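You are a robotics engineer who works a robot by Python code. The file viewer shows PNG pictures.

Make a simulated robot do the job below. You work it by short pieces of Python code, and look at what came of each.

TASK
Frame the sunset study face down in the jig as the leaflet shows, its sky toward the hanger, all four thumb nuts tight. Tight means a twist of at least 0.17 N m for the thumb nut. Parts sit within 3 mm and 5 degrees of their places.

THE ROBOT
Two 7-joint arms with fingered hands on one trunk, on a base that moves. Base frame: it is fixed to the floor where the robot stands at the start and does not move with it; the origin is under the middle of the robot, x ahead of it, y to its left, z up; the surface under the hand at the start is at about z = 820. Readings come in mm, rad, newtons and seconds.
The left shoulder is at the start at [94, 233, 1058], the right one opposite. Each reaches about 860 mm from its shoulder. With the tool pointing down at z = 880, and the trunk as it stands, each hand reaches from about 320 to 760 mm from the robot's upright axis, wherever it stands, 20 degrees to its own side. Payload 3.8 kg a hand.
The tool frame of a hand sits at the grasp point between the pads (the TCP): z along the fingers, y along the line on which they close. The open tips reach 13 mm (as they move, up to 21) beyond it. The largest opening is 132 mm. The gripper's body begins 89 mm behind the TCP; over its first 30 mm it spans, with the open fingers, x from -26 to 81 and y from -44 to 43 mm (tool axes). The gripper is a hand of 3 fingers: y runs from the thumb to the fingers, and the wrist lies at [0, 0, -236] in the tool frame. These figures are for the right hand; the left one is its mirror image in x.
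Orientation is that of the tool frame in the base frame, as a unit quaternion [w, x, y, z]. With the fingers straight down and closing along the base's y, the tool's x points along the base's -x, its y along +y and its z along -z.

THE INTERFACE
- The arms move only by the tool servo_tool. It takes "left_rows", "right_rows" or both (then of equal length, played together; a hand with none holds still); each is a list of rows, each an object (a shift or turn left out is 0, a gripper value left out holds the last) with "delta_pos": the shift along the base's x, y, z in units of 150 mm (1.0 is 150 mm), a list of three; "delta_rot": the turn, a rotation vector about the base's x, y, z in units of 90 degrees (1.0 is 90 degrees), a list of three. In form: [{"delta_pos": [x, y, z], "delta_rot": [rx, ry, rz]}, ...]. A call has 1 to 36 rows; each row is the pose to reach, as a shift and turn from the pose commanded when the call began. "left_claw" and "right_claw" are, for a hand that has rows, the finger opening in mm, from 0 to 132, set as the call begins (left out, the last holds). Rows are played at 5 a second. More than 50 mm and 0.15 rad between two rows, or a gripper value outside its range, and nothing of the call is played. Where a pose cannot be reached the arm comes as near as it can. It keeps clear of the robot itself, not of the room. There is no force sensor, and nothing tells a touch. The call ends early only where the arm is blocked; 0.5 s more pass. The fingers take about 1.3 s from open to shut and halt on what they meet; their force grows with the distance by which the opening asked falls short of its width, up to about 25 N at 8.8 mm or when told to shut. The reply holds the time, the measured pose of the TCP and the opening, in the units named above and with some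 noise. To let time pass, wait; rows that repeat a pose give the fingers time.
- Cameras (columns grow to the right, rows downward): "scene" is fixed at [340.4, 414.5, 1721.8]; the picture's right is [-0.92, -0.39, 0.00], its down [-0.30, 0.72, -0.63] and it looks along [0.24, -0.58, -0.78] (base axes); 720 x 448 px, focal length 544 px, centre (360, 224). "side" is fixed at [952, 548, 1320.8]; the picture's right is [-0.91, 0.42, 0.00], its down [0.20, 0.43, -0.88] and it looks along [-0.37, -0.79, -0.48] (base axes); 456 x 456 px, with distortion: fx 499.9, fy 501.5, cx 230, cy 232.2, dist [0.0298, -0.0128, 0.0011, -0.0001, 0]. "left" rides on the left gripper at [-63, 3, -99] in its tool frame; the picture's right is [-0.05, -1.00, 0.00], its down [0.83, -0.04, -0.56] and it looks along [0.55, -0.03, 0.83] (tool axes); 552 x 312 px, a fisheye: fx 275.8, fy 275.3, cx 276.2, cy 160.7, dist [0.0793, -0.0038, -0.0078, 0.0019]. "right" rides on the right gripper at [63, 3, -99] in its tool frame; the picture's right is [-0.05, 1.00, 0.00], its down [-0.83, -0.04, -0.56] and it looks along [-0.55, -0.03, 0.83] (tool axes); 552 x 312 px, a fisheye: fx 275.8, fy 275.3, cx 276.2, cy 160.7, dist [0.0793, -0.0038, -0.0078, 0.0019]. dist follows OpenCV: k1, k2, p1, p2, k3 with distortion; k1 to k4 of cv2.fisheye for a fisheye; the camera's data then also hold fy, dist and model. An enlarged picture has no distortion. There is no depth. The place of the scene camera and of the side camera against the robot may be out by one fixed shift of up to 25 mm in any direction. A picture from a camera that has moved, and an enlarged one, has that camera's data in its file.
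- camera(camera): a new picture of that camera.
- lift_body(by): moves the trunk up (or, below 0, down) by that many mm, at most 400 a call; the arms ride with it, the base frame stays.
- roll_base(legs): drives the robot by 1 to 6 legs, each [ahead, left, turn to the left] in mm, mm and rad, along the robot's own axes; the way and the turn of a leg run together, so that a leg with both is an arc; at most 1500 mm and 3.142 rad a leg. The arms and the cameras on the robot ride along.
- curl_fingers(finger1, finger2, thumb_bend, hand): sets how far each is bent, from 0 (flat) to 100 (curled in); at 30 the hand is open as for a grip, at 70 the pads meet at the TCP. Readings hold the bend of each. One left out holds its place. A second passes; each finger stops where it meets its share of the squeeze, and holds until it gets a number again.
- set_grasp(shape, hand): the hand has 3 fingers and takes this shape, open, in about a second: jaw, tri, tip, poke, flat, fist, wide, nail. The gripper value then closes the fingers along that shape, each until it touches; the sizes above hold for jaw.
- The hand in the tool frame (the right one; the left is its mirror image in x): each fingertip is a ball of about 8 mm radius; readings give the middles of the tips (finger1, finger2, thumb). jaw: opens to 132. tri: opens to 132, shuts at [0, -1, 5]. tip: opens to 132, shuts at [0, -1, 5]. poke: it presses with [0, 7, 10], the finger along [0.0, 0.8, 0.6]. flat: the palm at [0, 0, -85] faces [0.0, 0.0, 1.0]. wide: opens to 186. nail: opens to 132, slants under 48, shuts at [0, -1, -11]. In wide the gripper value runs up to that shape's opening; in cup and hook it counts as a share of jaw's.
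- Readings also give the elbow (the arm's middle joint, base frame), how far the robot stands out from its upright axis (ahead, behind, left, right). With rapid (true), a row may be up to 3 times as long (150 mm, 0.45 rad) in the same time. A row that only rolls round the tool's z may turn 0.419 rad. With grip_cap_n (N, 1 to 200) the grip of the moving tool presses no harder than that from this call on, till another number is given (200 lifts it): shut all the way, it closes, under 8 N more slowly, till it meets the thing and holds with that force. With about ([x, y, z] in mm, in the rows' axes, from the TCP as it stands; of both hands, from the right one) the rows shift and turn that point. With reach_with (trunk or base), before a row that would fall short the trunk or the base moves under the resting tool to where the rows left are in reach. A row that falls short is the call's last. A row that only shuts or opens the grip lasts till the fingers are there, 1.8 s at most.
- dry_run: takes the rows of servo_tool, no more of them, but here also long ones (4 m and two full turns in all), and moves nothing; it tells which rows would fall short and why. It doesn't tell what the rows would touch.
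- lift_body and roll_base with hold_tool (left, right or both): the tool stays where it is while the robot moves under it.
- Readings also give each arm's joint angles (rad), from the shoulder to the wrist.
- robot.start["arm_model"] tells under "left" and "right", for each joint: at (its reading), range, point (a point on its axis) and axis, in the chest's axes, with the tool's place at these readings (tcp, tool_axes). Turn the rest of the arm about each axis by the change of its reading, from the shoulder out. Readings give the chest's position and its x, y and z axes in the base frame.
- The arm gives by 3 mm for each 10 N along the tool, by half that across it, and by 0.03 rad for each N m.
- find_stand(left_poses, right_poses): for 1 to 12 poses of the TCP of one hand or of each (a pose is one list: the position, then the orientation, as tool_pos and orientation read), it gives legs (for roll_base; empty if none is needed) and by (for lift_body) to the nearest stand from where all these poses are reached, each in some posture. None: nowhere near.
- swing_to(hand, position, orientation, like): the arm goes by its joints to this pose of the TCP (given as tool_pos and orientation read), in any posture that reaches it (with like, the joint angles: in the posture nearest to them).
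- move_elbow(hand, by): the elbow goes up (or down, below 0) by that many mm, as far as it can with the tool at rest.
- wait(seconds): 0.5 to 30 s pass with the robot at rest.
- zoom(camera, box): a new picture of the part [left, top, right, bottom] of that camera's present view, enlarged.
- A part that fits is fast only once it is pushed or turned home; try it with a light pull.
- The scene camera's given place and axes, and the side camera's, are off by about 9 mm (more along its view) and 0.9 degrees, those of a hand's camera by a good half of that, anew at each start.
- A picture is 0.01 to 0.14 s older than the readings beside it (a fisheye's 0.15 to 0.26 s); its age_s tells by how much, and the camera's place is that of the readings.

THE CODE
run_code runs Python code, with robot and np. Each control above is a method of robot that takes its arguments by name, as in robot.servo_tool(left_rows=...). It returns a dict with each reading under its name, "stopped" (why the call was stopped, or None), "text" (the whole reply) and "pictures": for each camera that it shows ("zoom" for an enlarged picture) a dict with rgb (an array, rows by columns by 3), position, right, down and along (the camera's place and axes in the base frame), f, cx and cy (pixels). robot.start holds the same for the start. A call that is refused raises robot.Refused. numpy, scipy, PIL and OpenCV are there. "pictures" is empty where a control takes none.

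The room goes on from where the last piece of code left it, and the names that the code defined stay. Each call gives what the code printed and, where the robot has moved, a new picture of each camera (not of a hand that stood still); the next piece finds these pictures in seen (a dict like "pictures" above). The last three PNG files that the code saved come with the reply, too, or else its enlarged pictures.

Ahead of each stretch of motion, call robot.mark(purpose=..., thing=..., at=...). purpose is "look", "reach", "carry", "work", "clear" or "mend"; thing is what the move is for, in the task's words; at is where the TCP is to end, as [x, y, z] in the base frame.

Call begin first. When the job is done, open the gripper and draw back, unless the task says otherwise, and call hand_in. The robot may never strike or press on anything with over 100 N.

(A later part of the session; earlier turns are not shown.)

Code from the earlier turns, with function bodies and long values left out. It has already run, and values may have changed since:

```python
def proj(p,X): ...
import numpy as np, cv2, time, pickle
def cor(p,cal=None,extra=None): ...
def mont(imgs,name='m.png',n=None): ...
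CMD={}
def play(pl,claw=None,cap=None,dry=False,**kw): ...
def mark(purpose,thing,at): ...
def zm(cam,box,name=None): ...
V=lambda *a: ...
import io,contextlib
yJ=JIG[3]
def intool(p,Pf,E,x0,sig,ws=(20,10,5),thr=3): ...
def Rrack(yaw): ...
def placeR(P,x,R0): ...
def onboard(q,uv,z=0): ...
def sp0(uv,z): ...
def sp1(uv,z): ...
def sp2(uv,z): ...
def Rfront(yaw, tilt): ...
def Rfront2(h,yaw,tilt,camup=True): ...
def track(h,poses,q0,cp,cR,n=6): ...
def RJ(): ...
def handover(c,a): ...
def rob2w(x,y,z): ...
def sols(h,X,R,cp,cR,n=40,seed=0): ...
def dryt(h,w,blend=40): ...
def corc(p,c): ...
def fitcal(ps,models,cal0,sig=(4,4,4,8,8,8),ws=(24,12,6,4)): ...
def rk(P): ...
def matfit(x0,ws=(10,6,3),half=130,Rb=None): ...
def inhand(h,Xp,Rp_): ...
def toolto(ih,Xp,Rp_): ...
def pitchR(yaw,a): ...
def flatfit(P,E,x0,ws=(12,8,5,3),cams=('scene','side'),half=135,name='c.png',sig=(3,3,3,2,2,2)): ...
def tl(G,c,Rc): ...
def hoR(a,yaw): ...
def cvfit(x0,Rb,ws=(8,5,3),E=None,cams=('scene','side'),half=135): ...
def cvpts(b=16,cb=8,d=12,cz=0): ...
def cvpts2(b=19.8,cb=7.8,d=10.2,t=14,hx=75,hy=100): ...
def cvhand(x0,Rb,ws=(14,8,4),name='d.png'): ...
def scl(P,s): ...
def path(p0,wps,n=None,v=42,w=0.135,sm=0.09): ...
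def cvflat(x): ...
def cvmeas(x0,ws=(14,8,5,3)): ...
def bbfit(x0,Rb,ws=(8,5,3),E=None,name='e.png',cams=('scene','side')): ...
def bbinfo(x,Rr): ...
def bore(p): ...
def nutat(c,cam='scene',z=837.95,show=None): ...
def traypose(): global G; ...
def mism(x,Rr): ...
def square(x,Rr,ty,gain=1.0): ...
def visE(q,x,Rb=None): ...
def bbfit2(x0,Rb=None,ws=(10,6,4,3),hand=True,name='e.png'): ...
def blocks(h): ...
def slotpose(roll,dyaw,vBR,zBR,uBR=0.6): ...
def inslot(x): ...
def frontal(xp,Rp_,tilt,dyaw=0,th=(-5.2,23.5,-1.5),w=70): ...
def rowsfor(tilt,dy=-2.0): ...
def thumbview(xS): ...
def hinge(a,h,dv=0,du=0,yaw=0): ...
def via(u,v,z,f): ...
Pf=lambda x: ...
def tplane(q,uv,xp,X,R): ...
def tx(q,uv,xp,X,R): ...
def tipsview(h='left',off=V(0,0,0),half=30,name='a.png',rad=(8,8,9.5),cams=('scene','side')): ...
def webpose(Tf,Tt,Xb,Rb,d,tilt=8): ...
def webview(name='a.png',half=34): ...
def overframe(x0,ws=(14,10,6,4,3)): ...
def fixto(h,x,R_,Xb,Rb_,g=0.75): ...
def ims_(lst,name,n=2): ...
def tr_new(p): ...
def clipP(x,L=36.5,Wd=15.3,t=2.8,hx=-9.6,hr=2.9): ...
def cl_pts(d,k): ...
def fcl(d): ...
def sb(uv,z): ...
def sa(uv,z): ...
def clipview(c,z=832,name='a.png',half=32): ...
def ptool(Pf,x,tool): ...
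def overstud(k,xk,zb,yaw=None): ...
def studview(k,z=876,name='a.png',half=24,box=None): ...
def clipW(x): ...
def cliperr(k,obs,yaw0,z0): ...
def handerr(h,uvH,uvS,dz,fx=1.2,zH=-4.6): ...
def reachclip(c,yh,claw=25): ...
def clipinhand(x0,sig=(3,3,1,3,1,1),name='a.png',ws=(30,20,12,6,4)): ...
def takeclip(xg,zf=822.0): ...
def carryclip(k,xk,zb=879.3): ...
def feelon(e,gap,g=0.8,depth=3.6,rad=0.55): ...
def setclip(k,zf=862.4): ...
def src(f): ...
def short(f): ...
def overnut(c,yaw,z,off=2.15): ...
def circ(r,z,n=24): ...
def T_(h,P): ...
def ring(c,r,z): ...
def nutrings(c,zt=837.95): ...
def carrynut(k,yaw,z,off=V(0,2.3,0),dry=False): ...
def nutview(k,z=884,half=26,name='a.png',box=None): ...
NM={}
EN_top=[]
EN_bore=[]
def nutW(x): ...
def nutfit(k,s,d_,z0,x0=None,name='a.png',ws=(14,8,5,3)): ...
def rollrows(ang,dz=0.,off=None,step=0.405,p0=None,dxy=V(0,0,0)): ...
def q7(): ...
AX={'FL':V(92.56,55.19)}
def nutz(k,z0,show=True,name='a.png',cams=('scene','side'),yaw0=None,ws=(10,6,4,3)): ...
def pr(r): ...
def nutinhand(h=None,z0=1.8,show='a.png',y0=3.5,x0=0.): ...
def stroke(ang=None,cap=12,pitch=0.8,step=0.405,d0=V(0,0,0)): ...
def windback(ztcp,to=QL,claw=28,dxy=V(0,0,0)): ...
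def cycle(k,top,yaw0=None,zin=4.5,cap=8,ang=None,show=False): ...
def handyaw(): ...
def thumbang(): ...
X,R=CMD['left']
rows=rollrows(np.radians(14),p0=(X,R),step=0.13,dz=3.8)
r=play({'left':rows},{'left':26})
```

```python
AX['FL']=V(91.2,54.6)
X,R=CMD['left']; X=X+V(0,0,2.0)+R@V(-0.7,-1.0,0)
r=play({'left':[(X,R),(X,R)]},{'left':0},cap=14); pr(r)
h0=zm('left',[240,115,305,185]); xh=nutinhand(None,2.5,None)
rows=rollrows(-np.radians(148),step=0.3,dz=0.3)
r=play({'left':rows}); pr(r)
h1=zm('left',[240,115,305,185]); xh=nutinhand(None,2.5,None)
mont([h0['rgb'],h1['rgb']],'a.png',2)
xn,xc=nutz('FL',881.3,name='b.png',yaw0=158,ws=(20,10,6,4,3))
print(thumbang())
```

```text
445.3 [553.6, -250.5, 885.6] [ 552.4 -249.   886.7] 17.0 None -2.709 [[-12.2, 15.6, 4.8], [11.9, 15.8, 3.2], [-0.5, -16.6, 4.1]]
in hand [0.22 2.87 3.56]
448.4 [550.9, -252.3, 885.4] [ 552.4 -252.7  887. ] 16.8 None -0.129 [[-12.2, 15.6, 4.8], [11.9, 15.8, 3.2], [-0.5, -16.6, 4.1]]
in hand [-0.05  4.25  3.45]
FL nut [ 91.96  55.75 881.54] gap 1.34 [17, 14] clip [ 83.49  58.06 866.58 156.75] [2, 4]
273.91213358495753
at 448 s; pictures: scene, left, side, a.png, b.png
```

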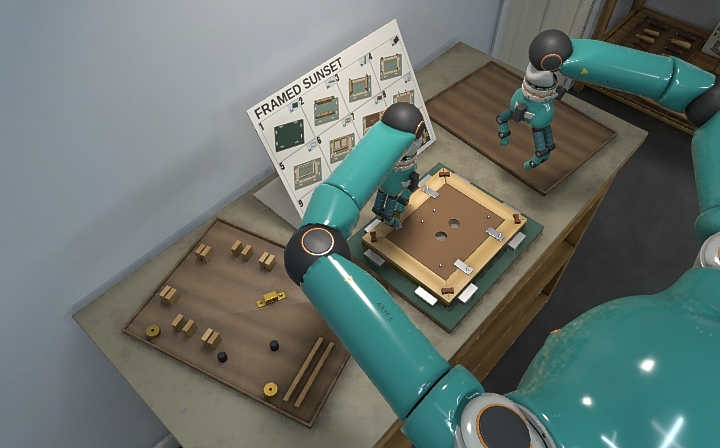

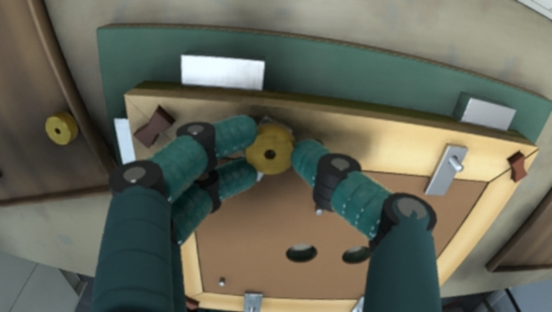

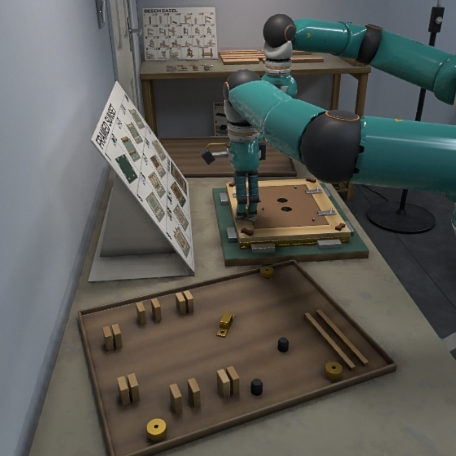

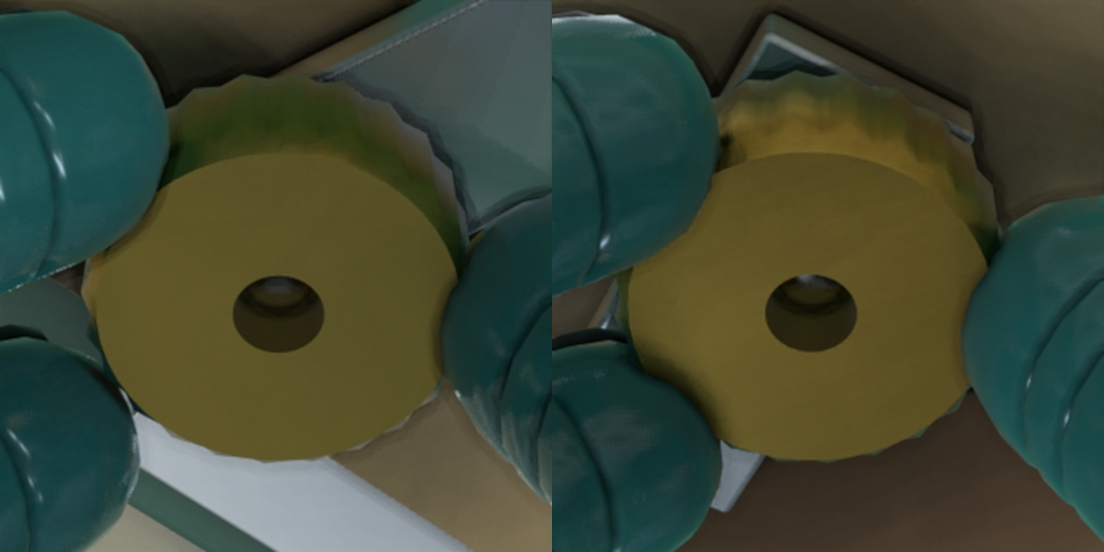

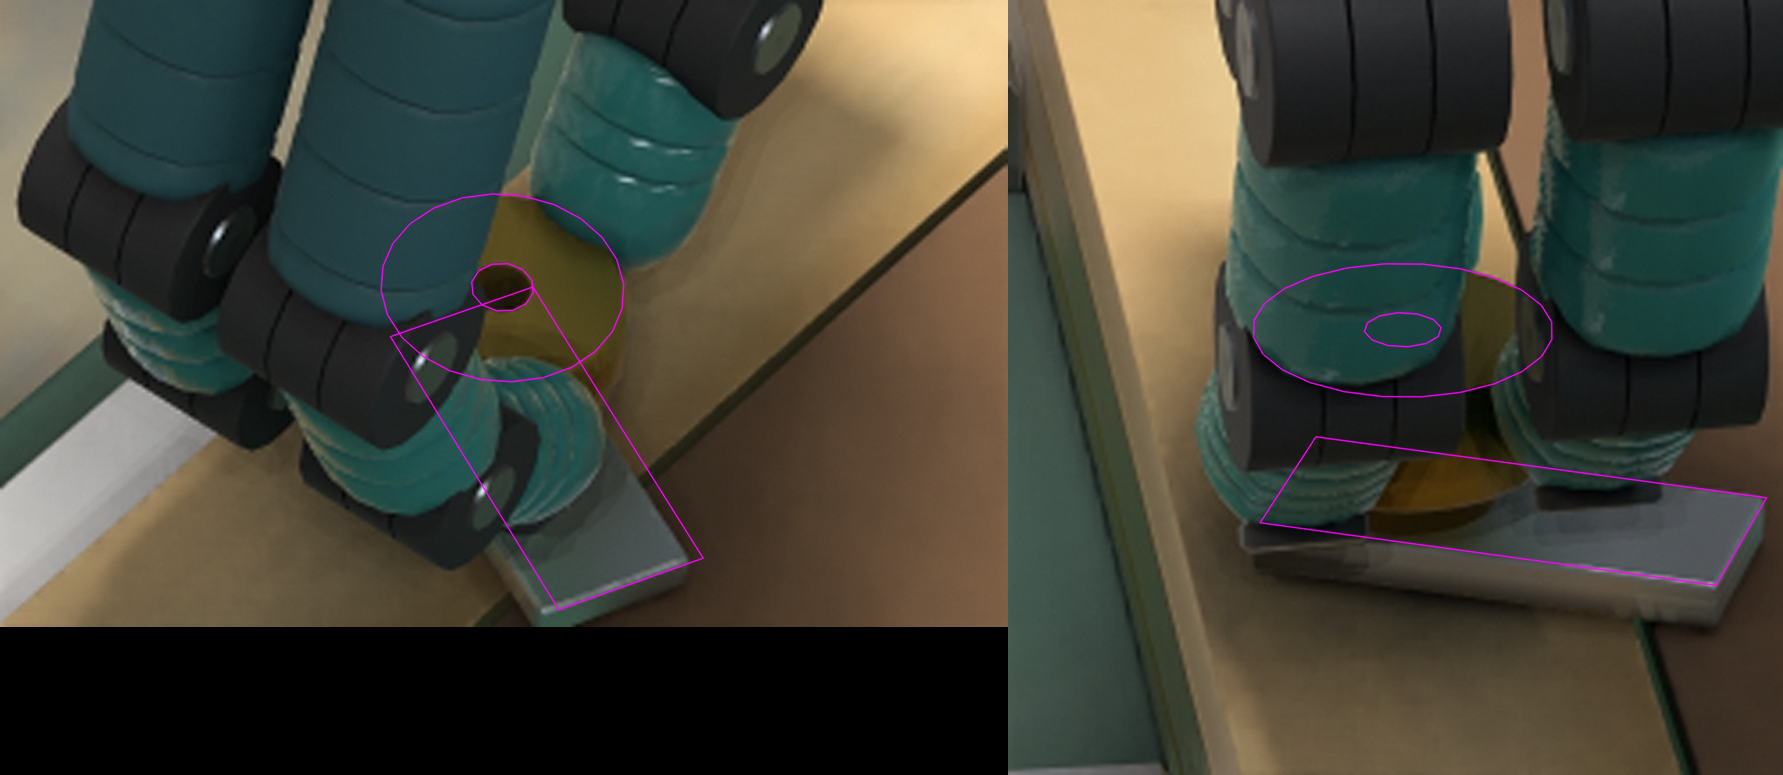

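```python
AX['FL']=V(91.9,55.5)
X,R=CMD['left']
rows=rollrows(np.radians(11),step=0.1,dz=-1.5)
Xe,Re=rows[-1]
r=play({'left':[(X,R)]+rows+[(Xe+V(0,0,-3),Re),(Xe+V(0,0,-4.8),Re)]},{'left':26}); pr(r)
xh=nutinhand(None,-2.5,'a.png')
xn,xc=nutz('FL',881.3,name='b.png',yaw0=156,ws=(20,10,6,4,3))
print(thumbang())
```

```text
451.2 [551.6, -251.4, 880.8] [ 552.1 -252.6  880.7] 24.7 None -0.316 [[-12.2, 20.6, 5.3], [12.4, 21.3, 5.3], [-0.1, -22.0, 4.2]]
in hand [ 0.35  4.06 -0.62]
FL nut [ 92.16  56.02 881.01] gap 0.81 [34, 13] clip [ 84.06  59.65 866.45 157.41] [3, 2]
262.91213358495753
at 451 s; pictures: scene, left, side, a.png, b.png
```

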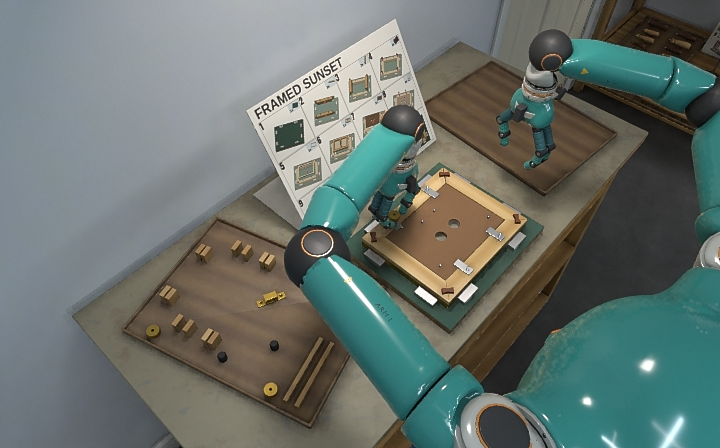

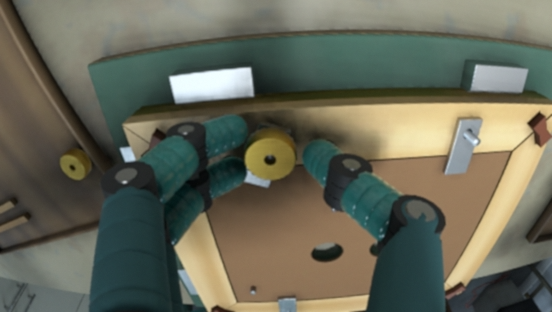

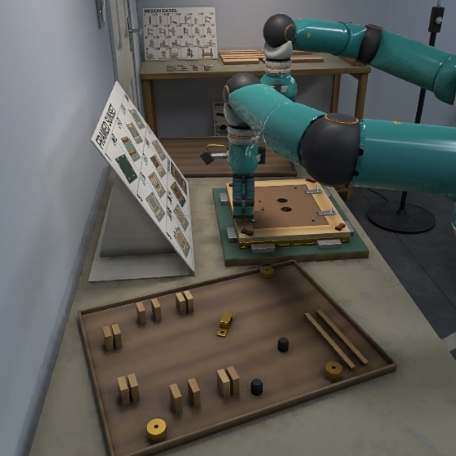

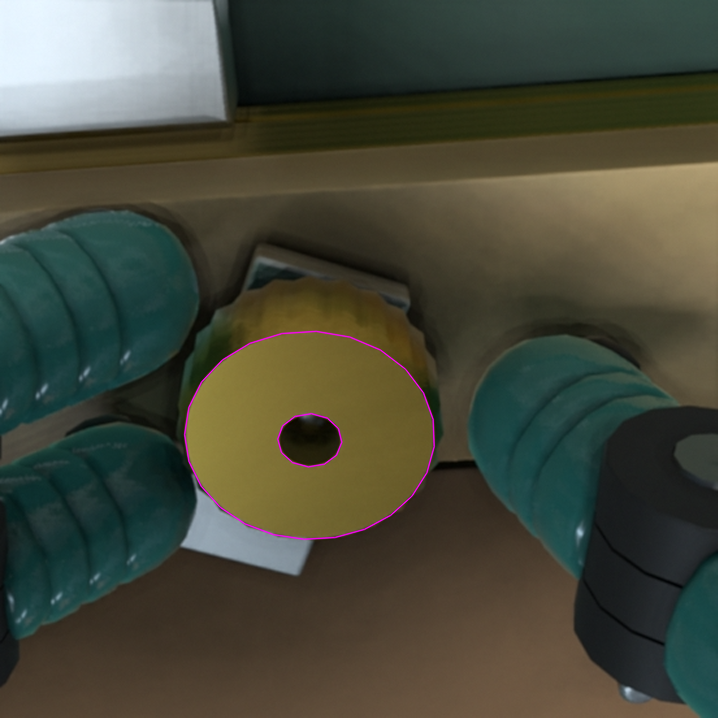

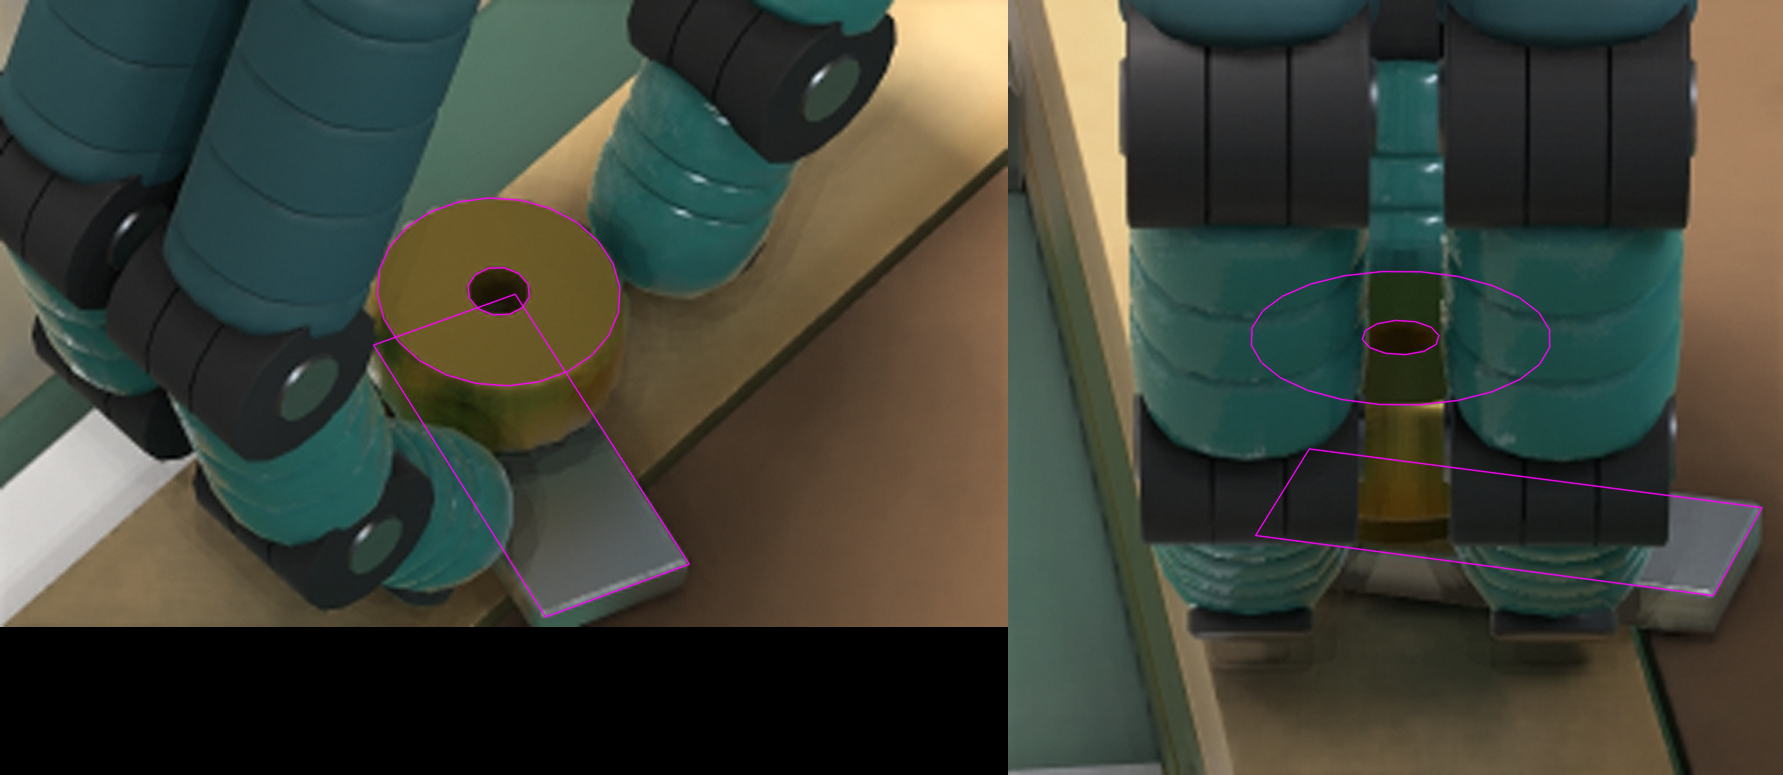

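```python
X,R=CMD['left']; X=X+V(0,0,-2.0)
rows=rollrows(-np.radians(12),p0=(X,R),step=0.08)
r=play({'left':[(X,R),(X,R),(X,R)]+rows},{'left':0},cap=8); pr(r)
xh=nutinhand(None,-2.5,'a.png')
AX['FL']=V(92.1,56)
xn,xc=nutz('FL',881.0,name='b.png',yaw0=160,ws=(20,10,6,4,3))
print(thumbang())
```

```text
453.0 [552.1, -251.7, 880.3] [ 552.5 -252.7  878.7] 15.3 None -0.11 [[-12.8, 15.8, 5.5], [12.1, 15.7, 5.6], [-0.3, -17.2, 3.9]]
in hand [ 0.58  3.45 -3.5 ]
FL nut [ 92.1   55.83 880.77] gap 0.57 [18, 16] clip [ 83.19  59.25 866.26 164.8 ] [1, 1]
274.91213358495753
at 453 s; pictures: scene, left, side, a.png, b.png
```

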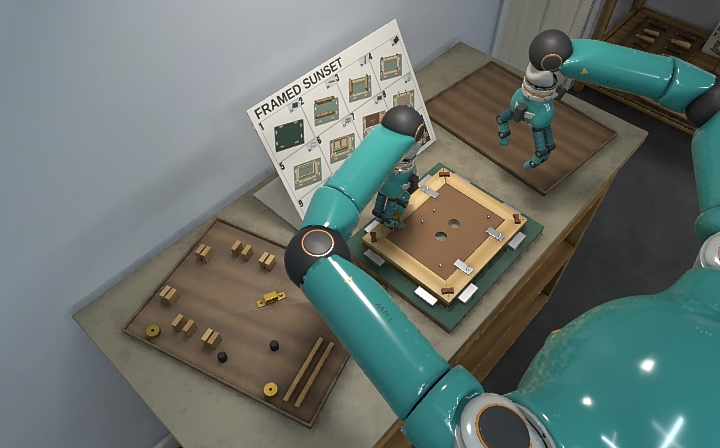

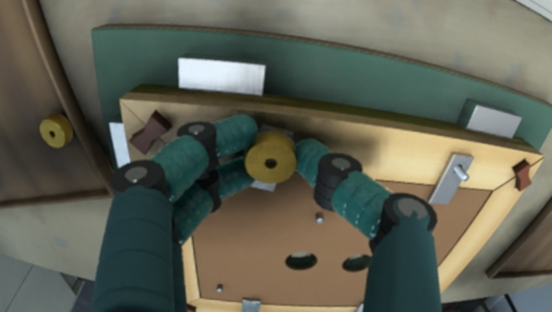

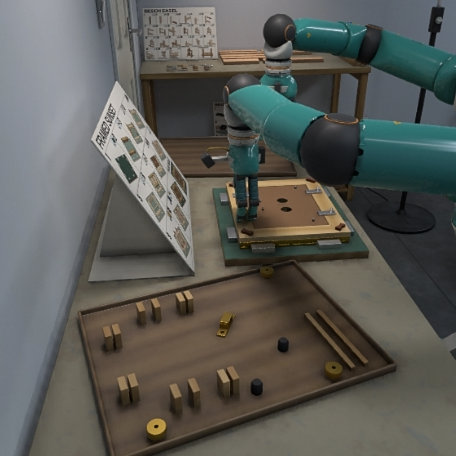

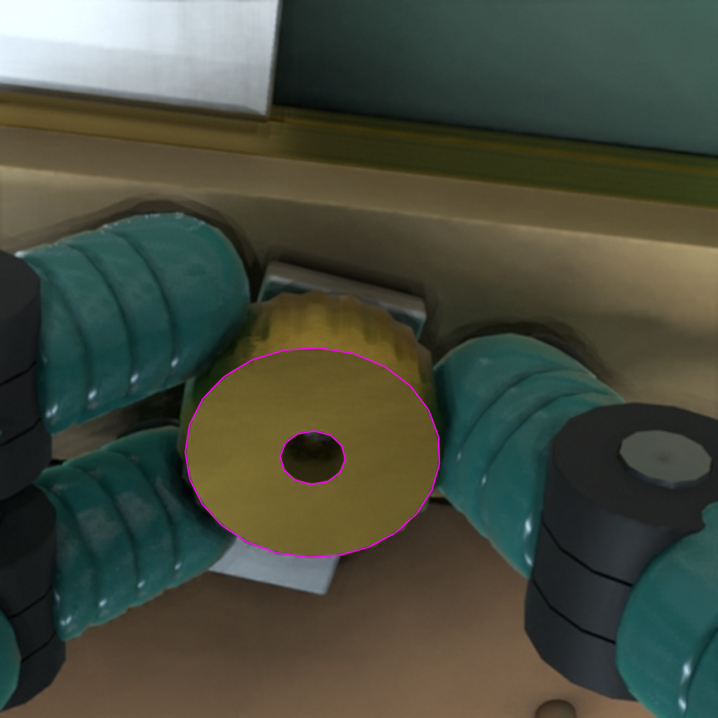

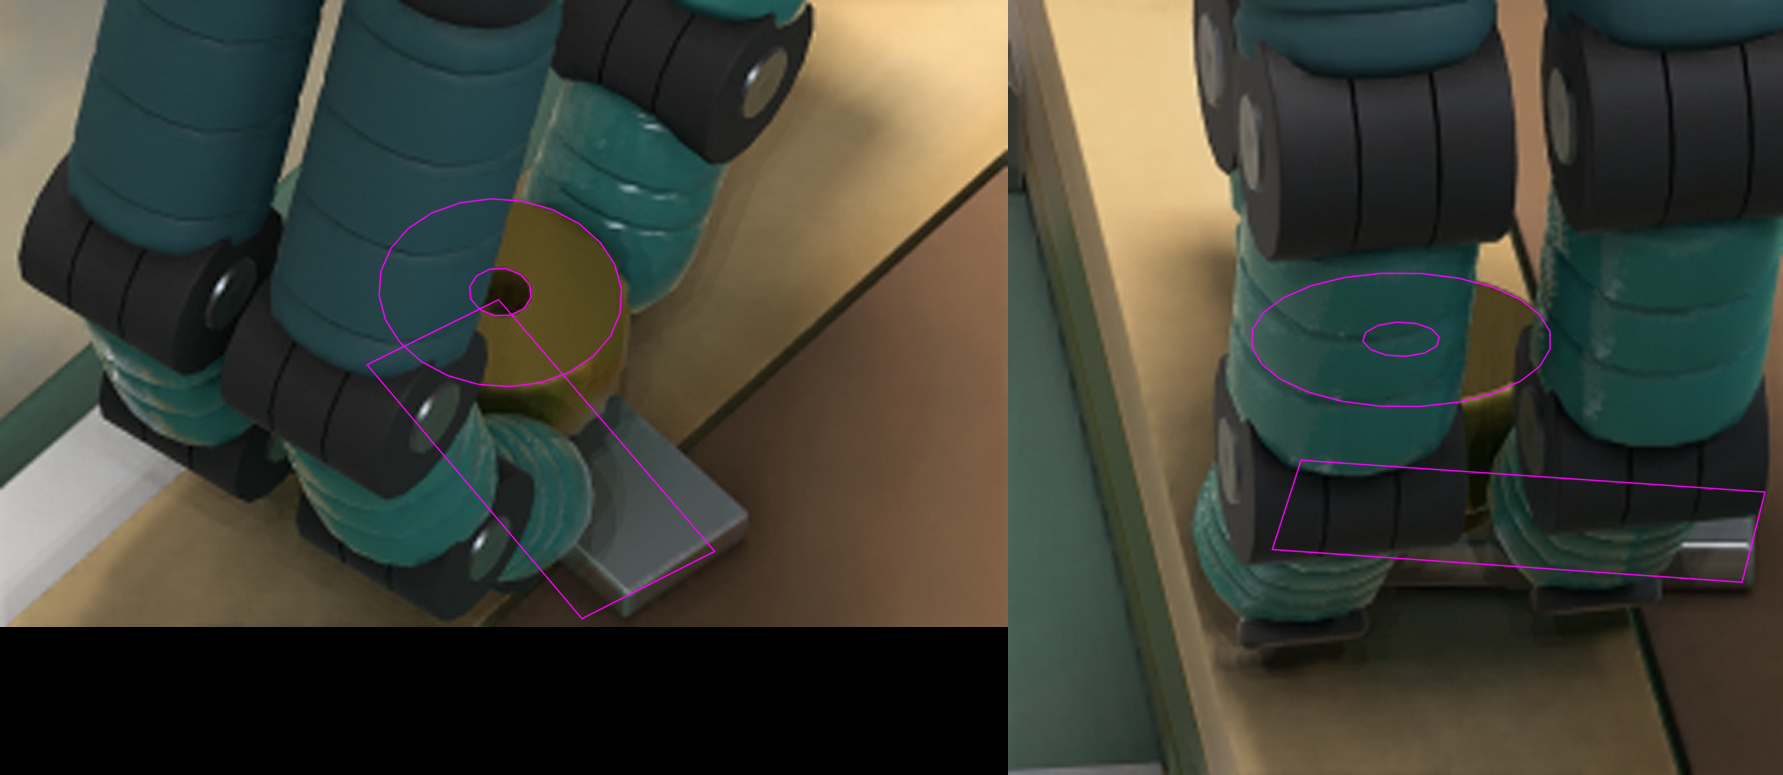

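```python
xn,xc=nutz('FL',880.8,name='b.png',yaw0=174,ws=(14,8,5,3))
```

```text
FL nut [ 92.1   55.82 880.75] gap 0.55 [18, 19] clip [ 82.95  56.24 866.4  172.65] [3, 2]
at 453 s; pictures: b.png
```

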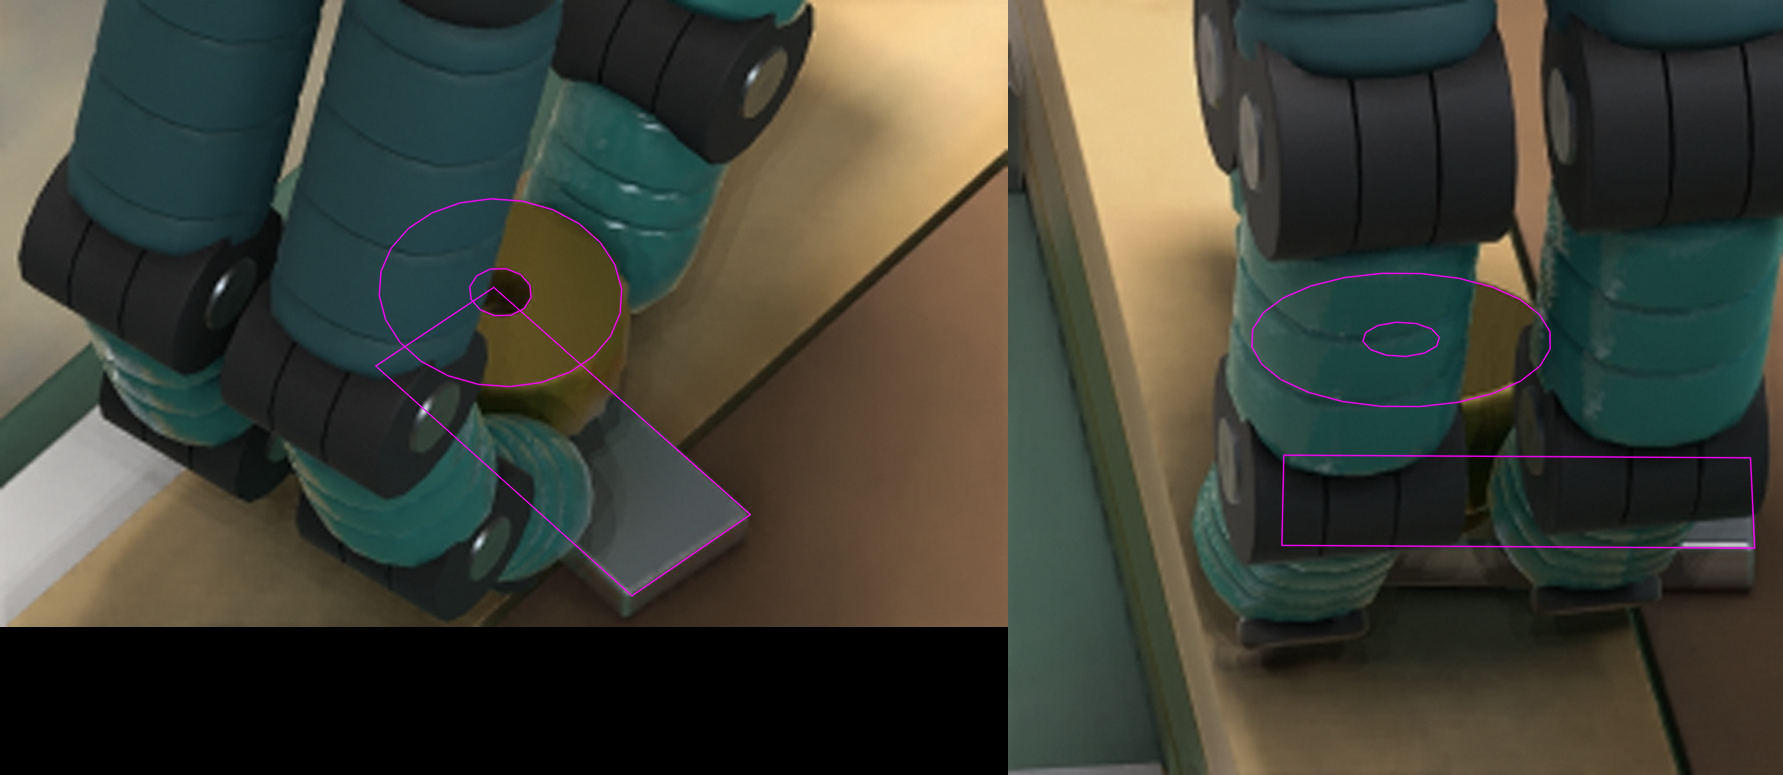

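```python
rows=rollrows(-np.radians(7.5),step=0.07)
r=play({'left':rows}); pr(r)
xn,xc=nutz('FL',880.8,name='b.png',yaw0=180,ws=(14,8,5,3))
```

```text
453.9 [552.2, -252.1, 879.9] [ 552.7 -252.8  878.7] 15.5 None 0.017 [[-12.7, 17.2, 4.7], [12.6, 16.7, 5.2], [-0.3, -17.2, 3.9]]
FL nut [ 91.83  55.05 881.32] gap 1.12 [10, 13] clip [ 82.91  54.31 866.41 179.21] [3, 3]
at 454 s; pictures: scene, left, side, b.png
```

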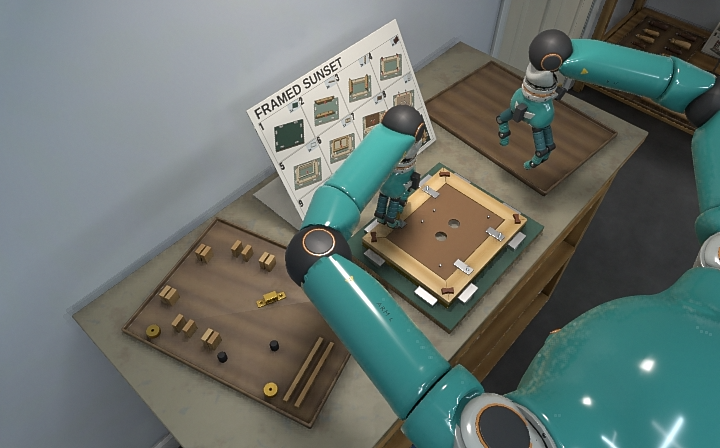

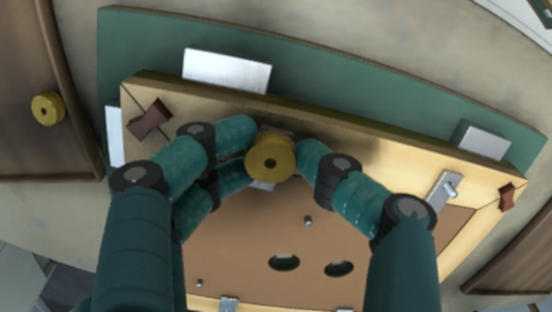

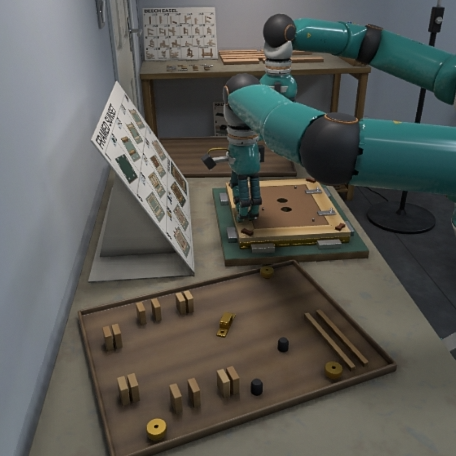

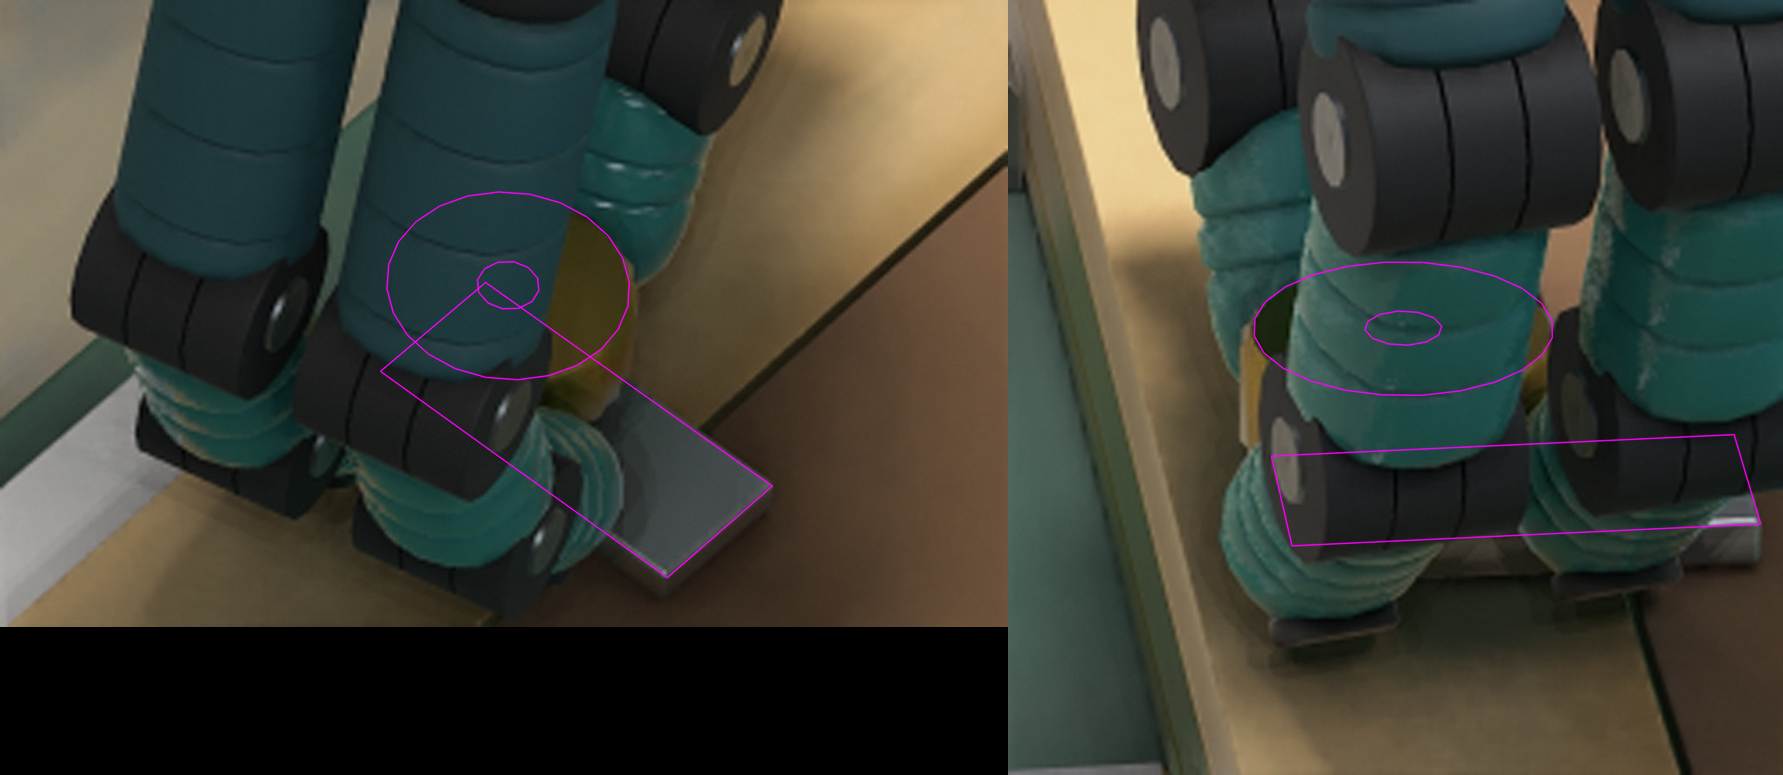

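```python
KB=[240,115,305,190]
def knurl(h=None,z0=-2,dbg=False):
    "phase of the knurls against the hand, from the lower rim's outline"
    hb=zm('left',[215,75,345,215]); 
    with contextlib.redirect_stdout(io.StringIO()): x,P,q=intool(hb,NM,EN_top+EN_bore,[0.3,3.6,z0,0,0,0],(3,3,1.5,1e-3,.3,.3),ws=(30,20,10,5,3),thr=1.5)
    h=zm('left',KB); q=cor(h); Xt,Rt=h['tool']
    th=np.radians(np.arange(-60,60.01,0.5))
    rs=np.arange(10.5,14.01,0.05)
    out=[]
    for zz in (9.4,):
        pts=np.array([[x[0]-r_*np.cos(t),x[1]-r_*np.sin(t),x[2]+zz] for r_ in rs for t in th])
        uv=proj(q,pts@Rt.T+Xt).astype(np.float32)-0.5
        im=cv2.remap(h['rgb'],uv[:,0].reshape(len(rs),-1),uv[:,1].reshape(len(rs),-1),cv2.INTER_CUBIC)
        out.append(im)
    zs=np.arange(0,11.01,0.1)
    pts=np.array([[x[0]-12.2*np.cos(t),x[1]-12.2*np.sin(t),x[2]+zz] for zz in zs for t in th])
    uv=proj(q,pts@Rt.T+Xt).astype(np.float32)-0.5
    im=cv2.remap(h['rgb'],uv[:,0].reshape(len(zs),-1),uv[:,1].reshape(len(zs),-1),cv2.INTER_CUBIC)
    strip=np.vstack([out[0][::-1],im[::-1]])
    return x,cv2.resize(strip,None,fx=3.5,fy=1.6,interpolation=cv2.INTER_CUBIC),h
mark('work','thumb nut',CMD['left'][0])
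X,R=CMD['left']
r=play({'left':[(X+V(0,0,0.8),R)]},{'left':0},cap=200); pr(r)
k0=knurl(z0=-3)
rows=rollrows(np.radians(64),step=0.25,dz=0.0)
r=play({'left':rows}); pr(r)
k1=knurl(z0=-3)
print(k0[0],k1[0])
mont([np.clip(k0[1]*1.8,0,255).astype(np.uint8),np.clip(k1[1]*1.8,0,255).astype(np.uint8)],'a.png',1)
mont([k0[2]['rgb'],k1[2]['rgb']],'c.png',2)
xn,xc=nutz('FL',880.8,name='b.png',yaw0=180,ws=(14,8,5,3))
print(thumbang())
```

```text
454.6 [552.3, -252.1, 879.6] [ 552.7 -252.8  879.5] 16.3 None 0.019 [[-12.4, 15.3, 4.9], [12.0, 15.9, 5.7], [0.6, -16.1, 4.7]]
456.4 [550.8, -250.7, 877.6] [ 551.2 -251.5  879.5] 15.6 None -1.089 [[-12.4, 15.3, 4.9], [12.1, 15.3, 5.0], [0.6, -16.1, 4.7]]
[ 0.63  3.97 -3.52  0.   -0.03  0.07] [ 0.69  3.98 -3.85  0.   -0.02  0.02]
FL nut [ 91.8   55.95 880.93] gap 0.73 [34, 22] clip [ 82.77  55.11 866.53 178.98] [2, 3]
218.41213358495753
at 456 s; pictures: scene, left, side, a.png, c.png, b.png
```

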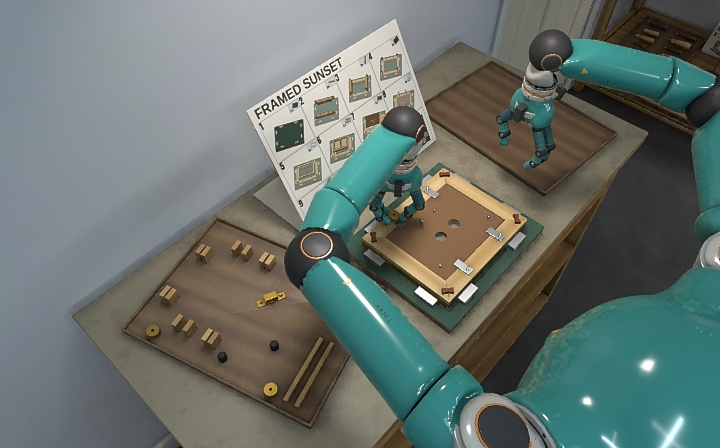

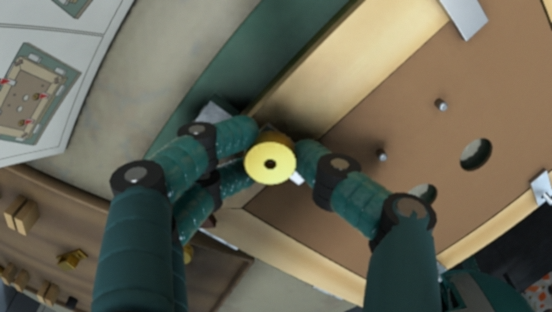

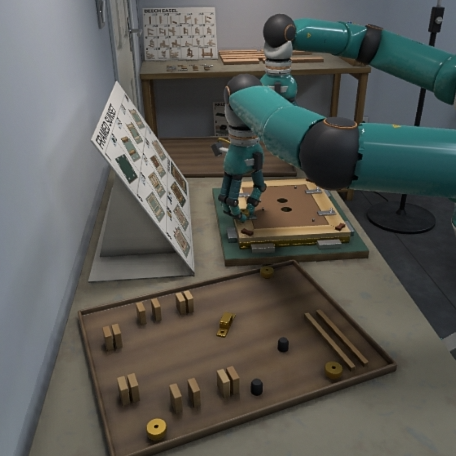

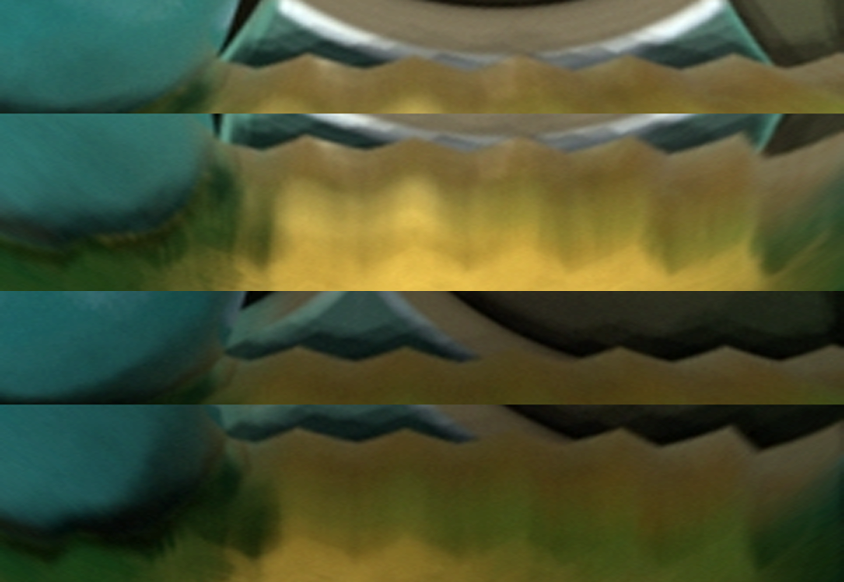

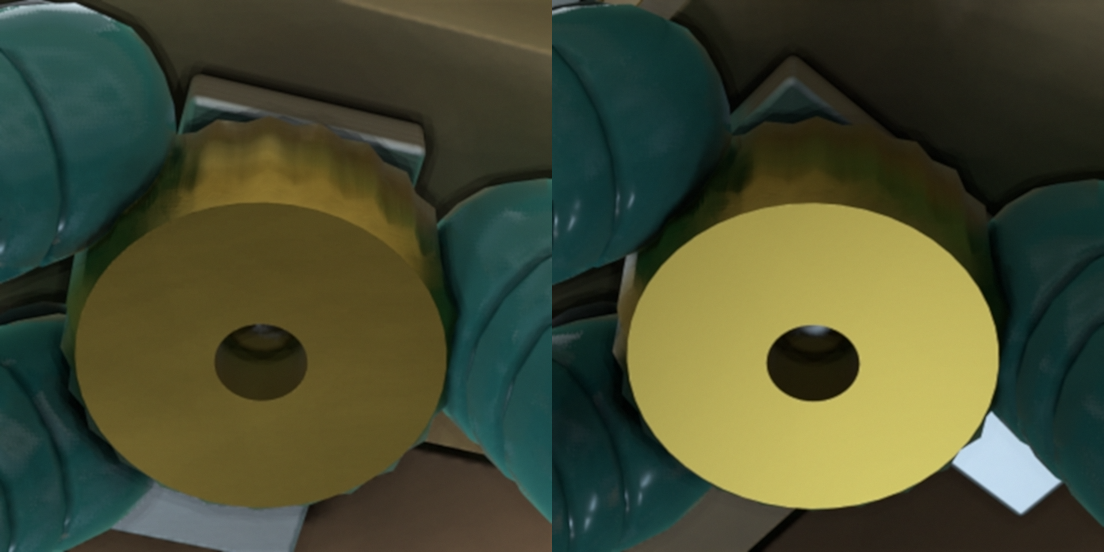

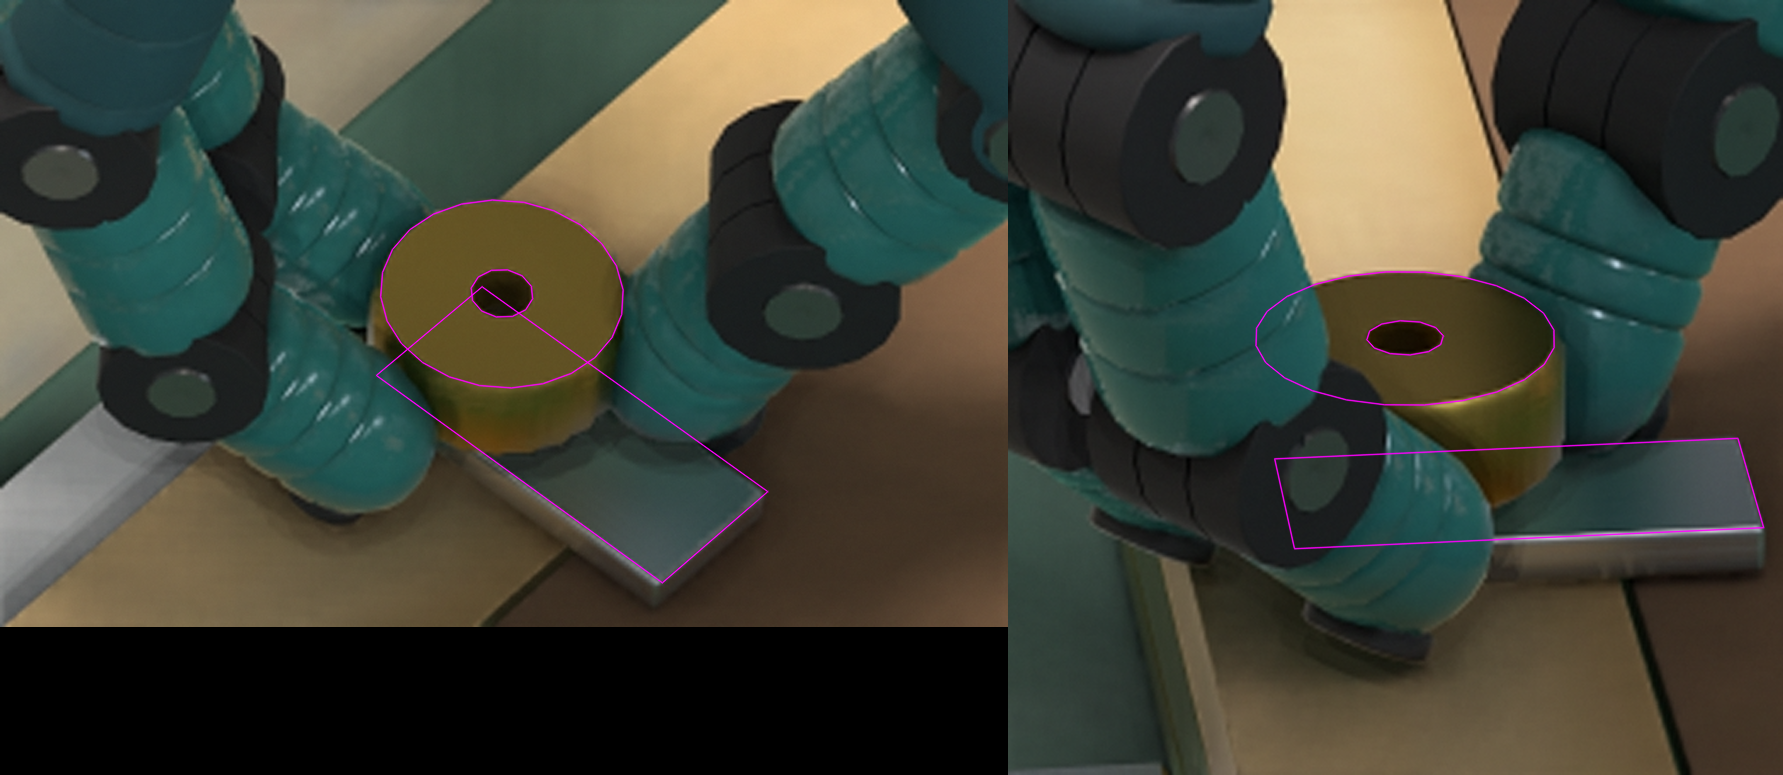

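```python
def kphase(k):
    x,strip,h=k
    q=cor(h); Xt,Rt=h['tool']
    th=np.radians(np.arange(-22.5,52.4,0.5)); rs=np.arange(11.2,13.41,0.04)
    pts=np.array([[x[0]-r_*np.cos(t),x[1]-r_*np.sin(t),x[2]+9.4] for r_ in rs for t in th])
    uv=proj(q,pts@Rt.T+Xt).astype(np.float32)-0.5
    im=cv2.remap(h['rgb'],uv[:,0].reshape(len(rs),-1),uv[:,1].reshape(len(rs),-1),cv2.INTER_CUBIC).astype(float)
    im=cv2.GaussianBlur(im,(0,0),1.0)
    g=np.linalg.norm(np.gradient(im,axis=0),axis=2)
    best=[]
    for ph in np.arange(0,15,0.25):
        tri_=1-2*np.abs(((np.degrees(th)-ph+7.5)%15)-7.5)/7.5
        sc=[np.sqrt(g[np.clip(np.round((r0+0.2*tri_-rs[0])/0.04).astype(int),0,len(rs)-1),np.arange(len(th))]).mean() for r0 in np.arange(11.7,12.9,0.04)]
        best.append((max(sc),ph))
    b=max(best); return b[1],round(b[0]/min(best)[0],2)
print(kphase(k0),kphase(k1))
X,R=CMD['left']
X1=X+V(0,0,4.2)
rows=rollrows(-np.radians(157.5),dz=0.6,p0=(X1,R))
r=play({'left':[(X+V(0,0,1.5),R),(X1,R)]+rows},{'left':28}); pr(r)
xh=nutinhand(None,1,'a.png')
xn,xc=nutz('FL',880.8,name='b.png',yaw0=180,ws=(14,8,5,3))
```

```text
(np.float64(14.25), np.float64(1.3)) (np.float64(13.0), np.float64(1.75))
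459.0 [554.8, -249.5, 883.9] [ 554.9 -251.   884.3] 27.7 None 1.648 [[-11.9, 21.9, 5.0], [11.9, 21.6, 4.6], [0.2, -22.8, 4.6]]
in hand [1.05 4.02 2.25]
FL nut [ 91.78  55.89 880.92] gap 0.72 [34, 29] clip [ 82.71  55.07 866.5  179.15] [2, 2]
at 459 s; pictures: scene, left, side, a.png, b.png
```

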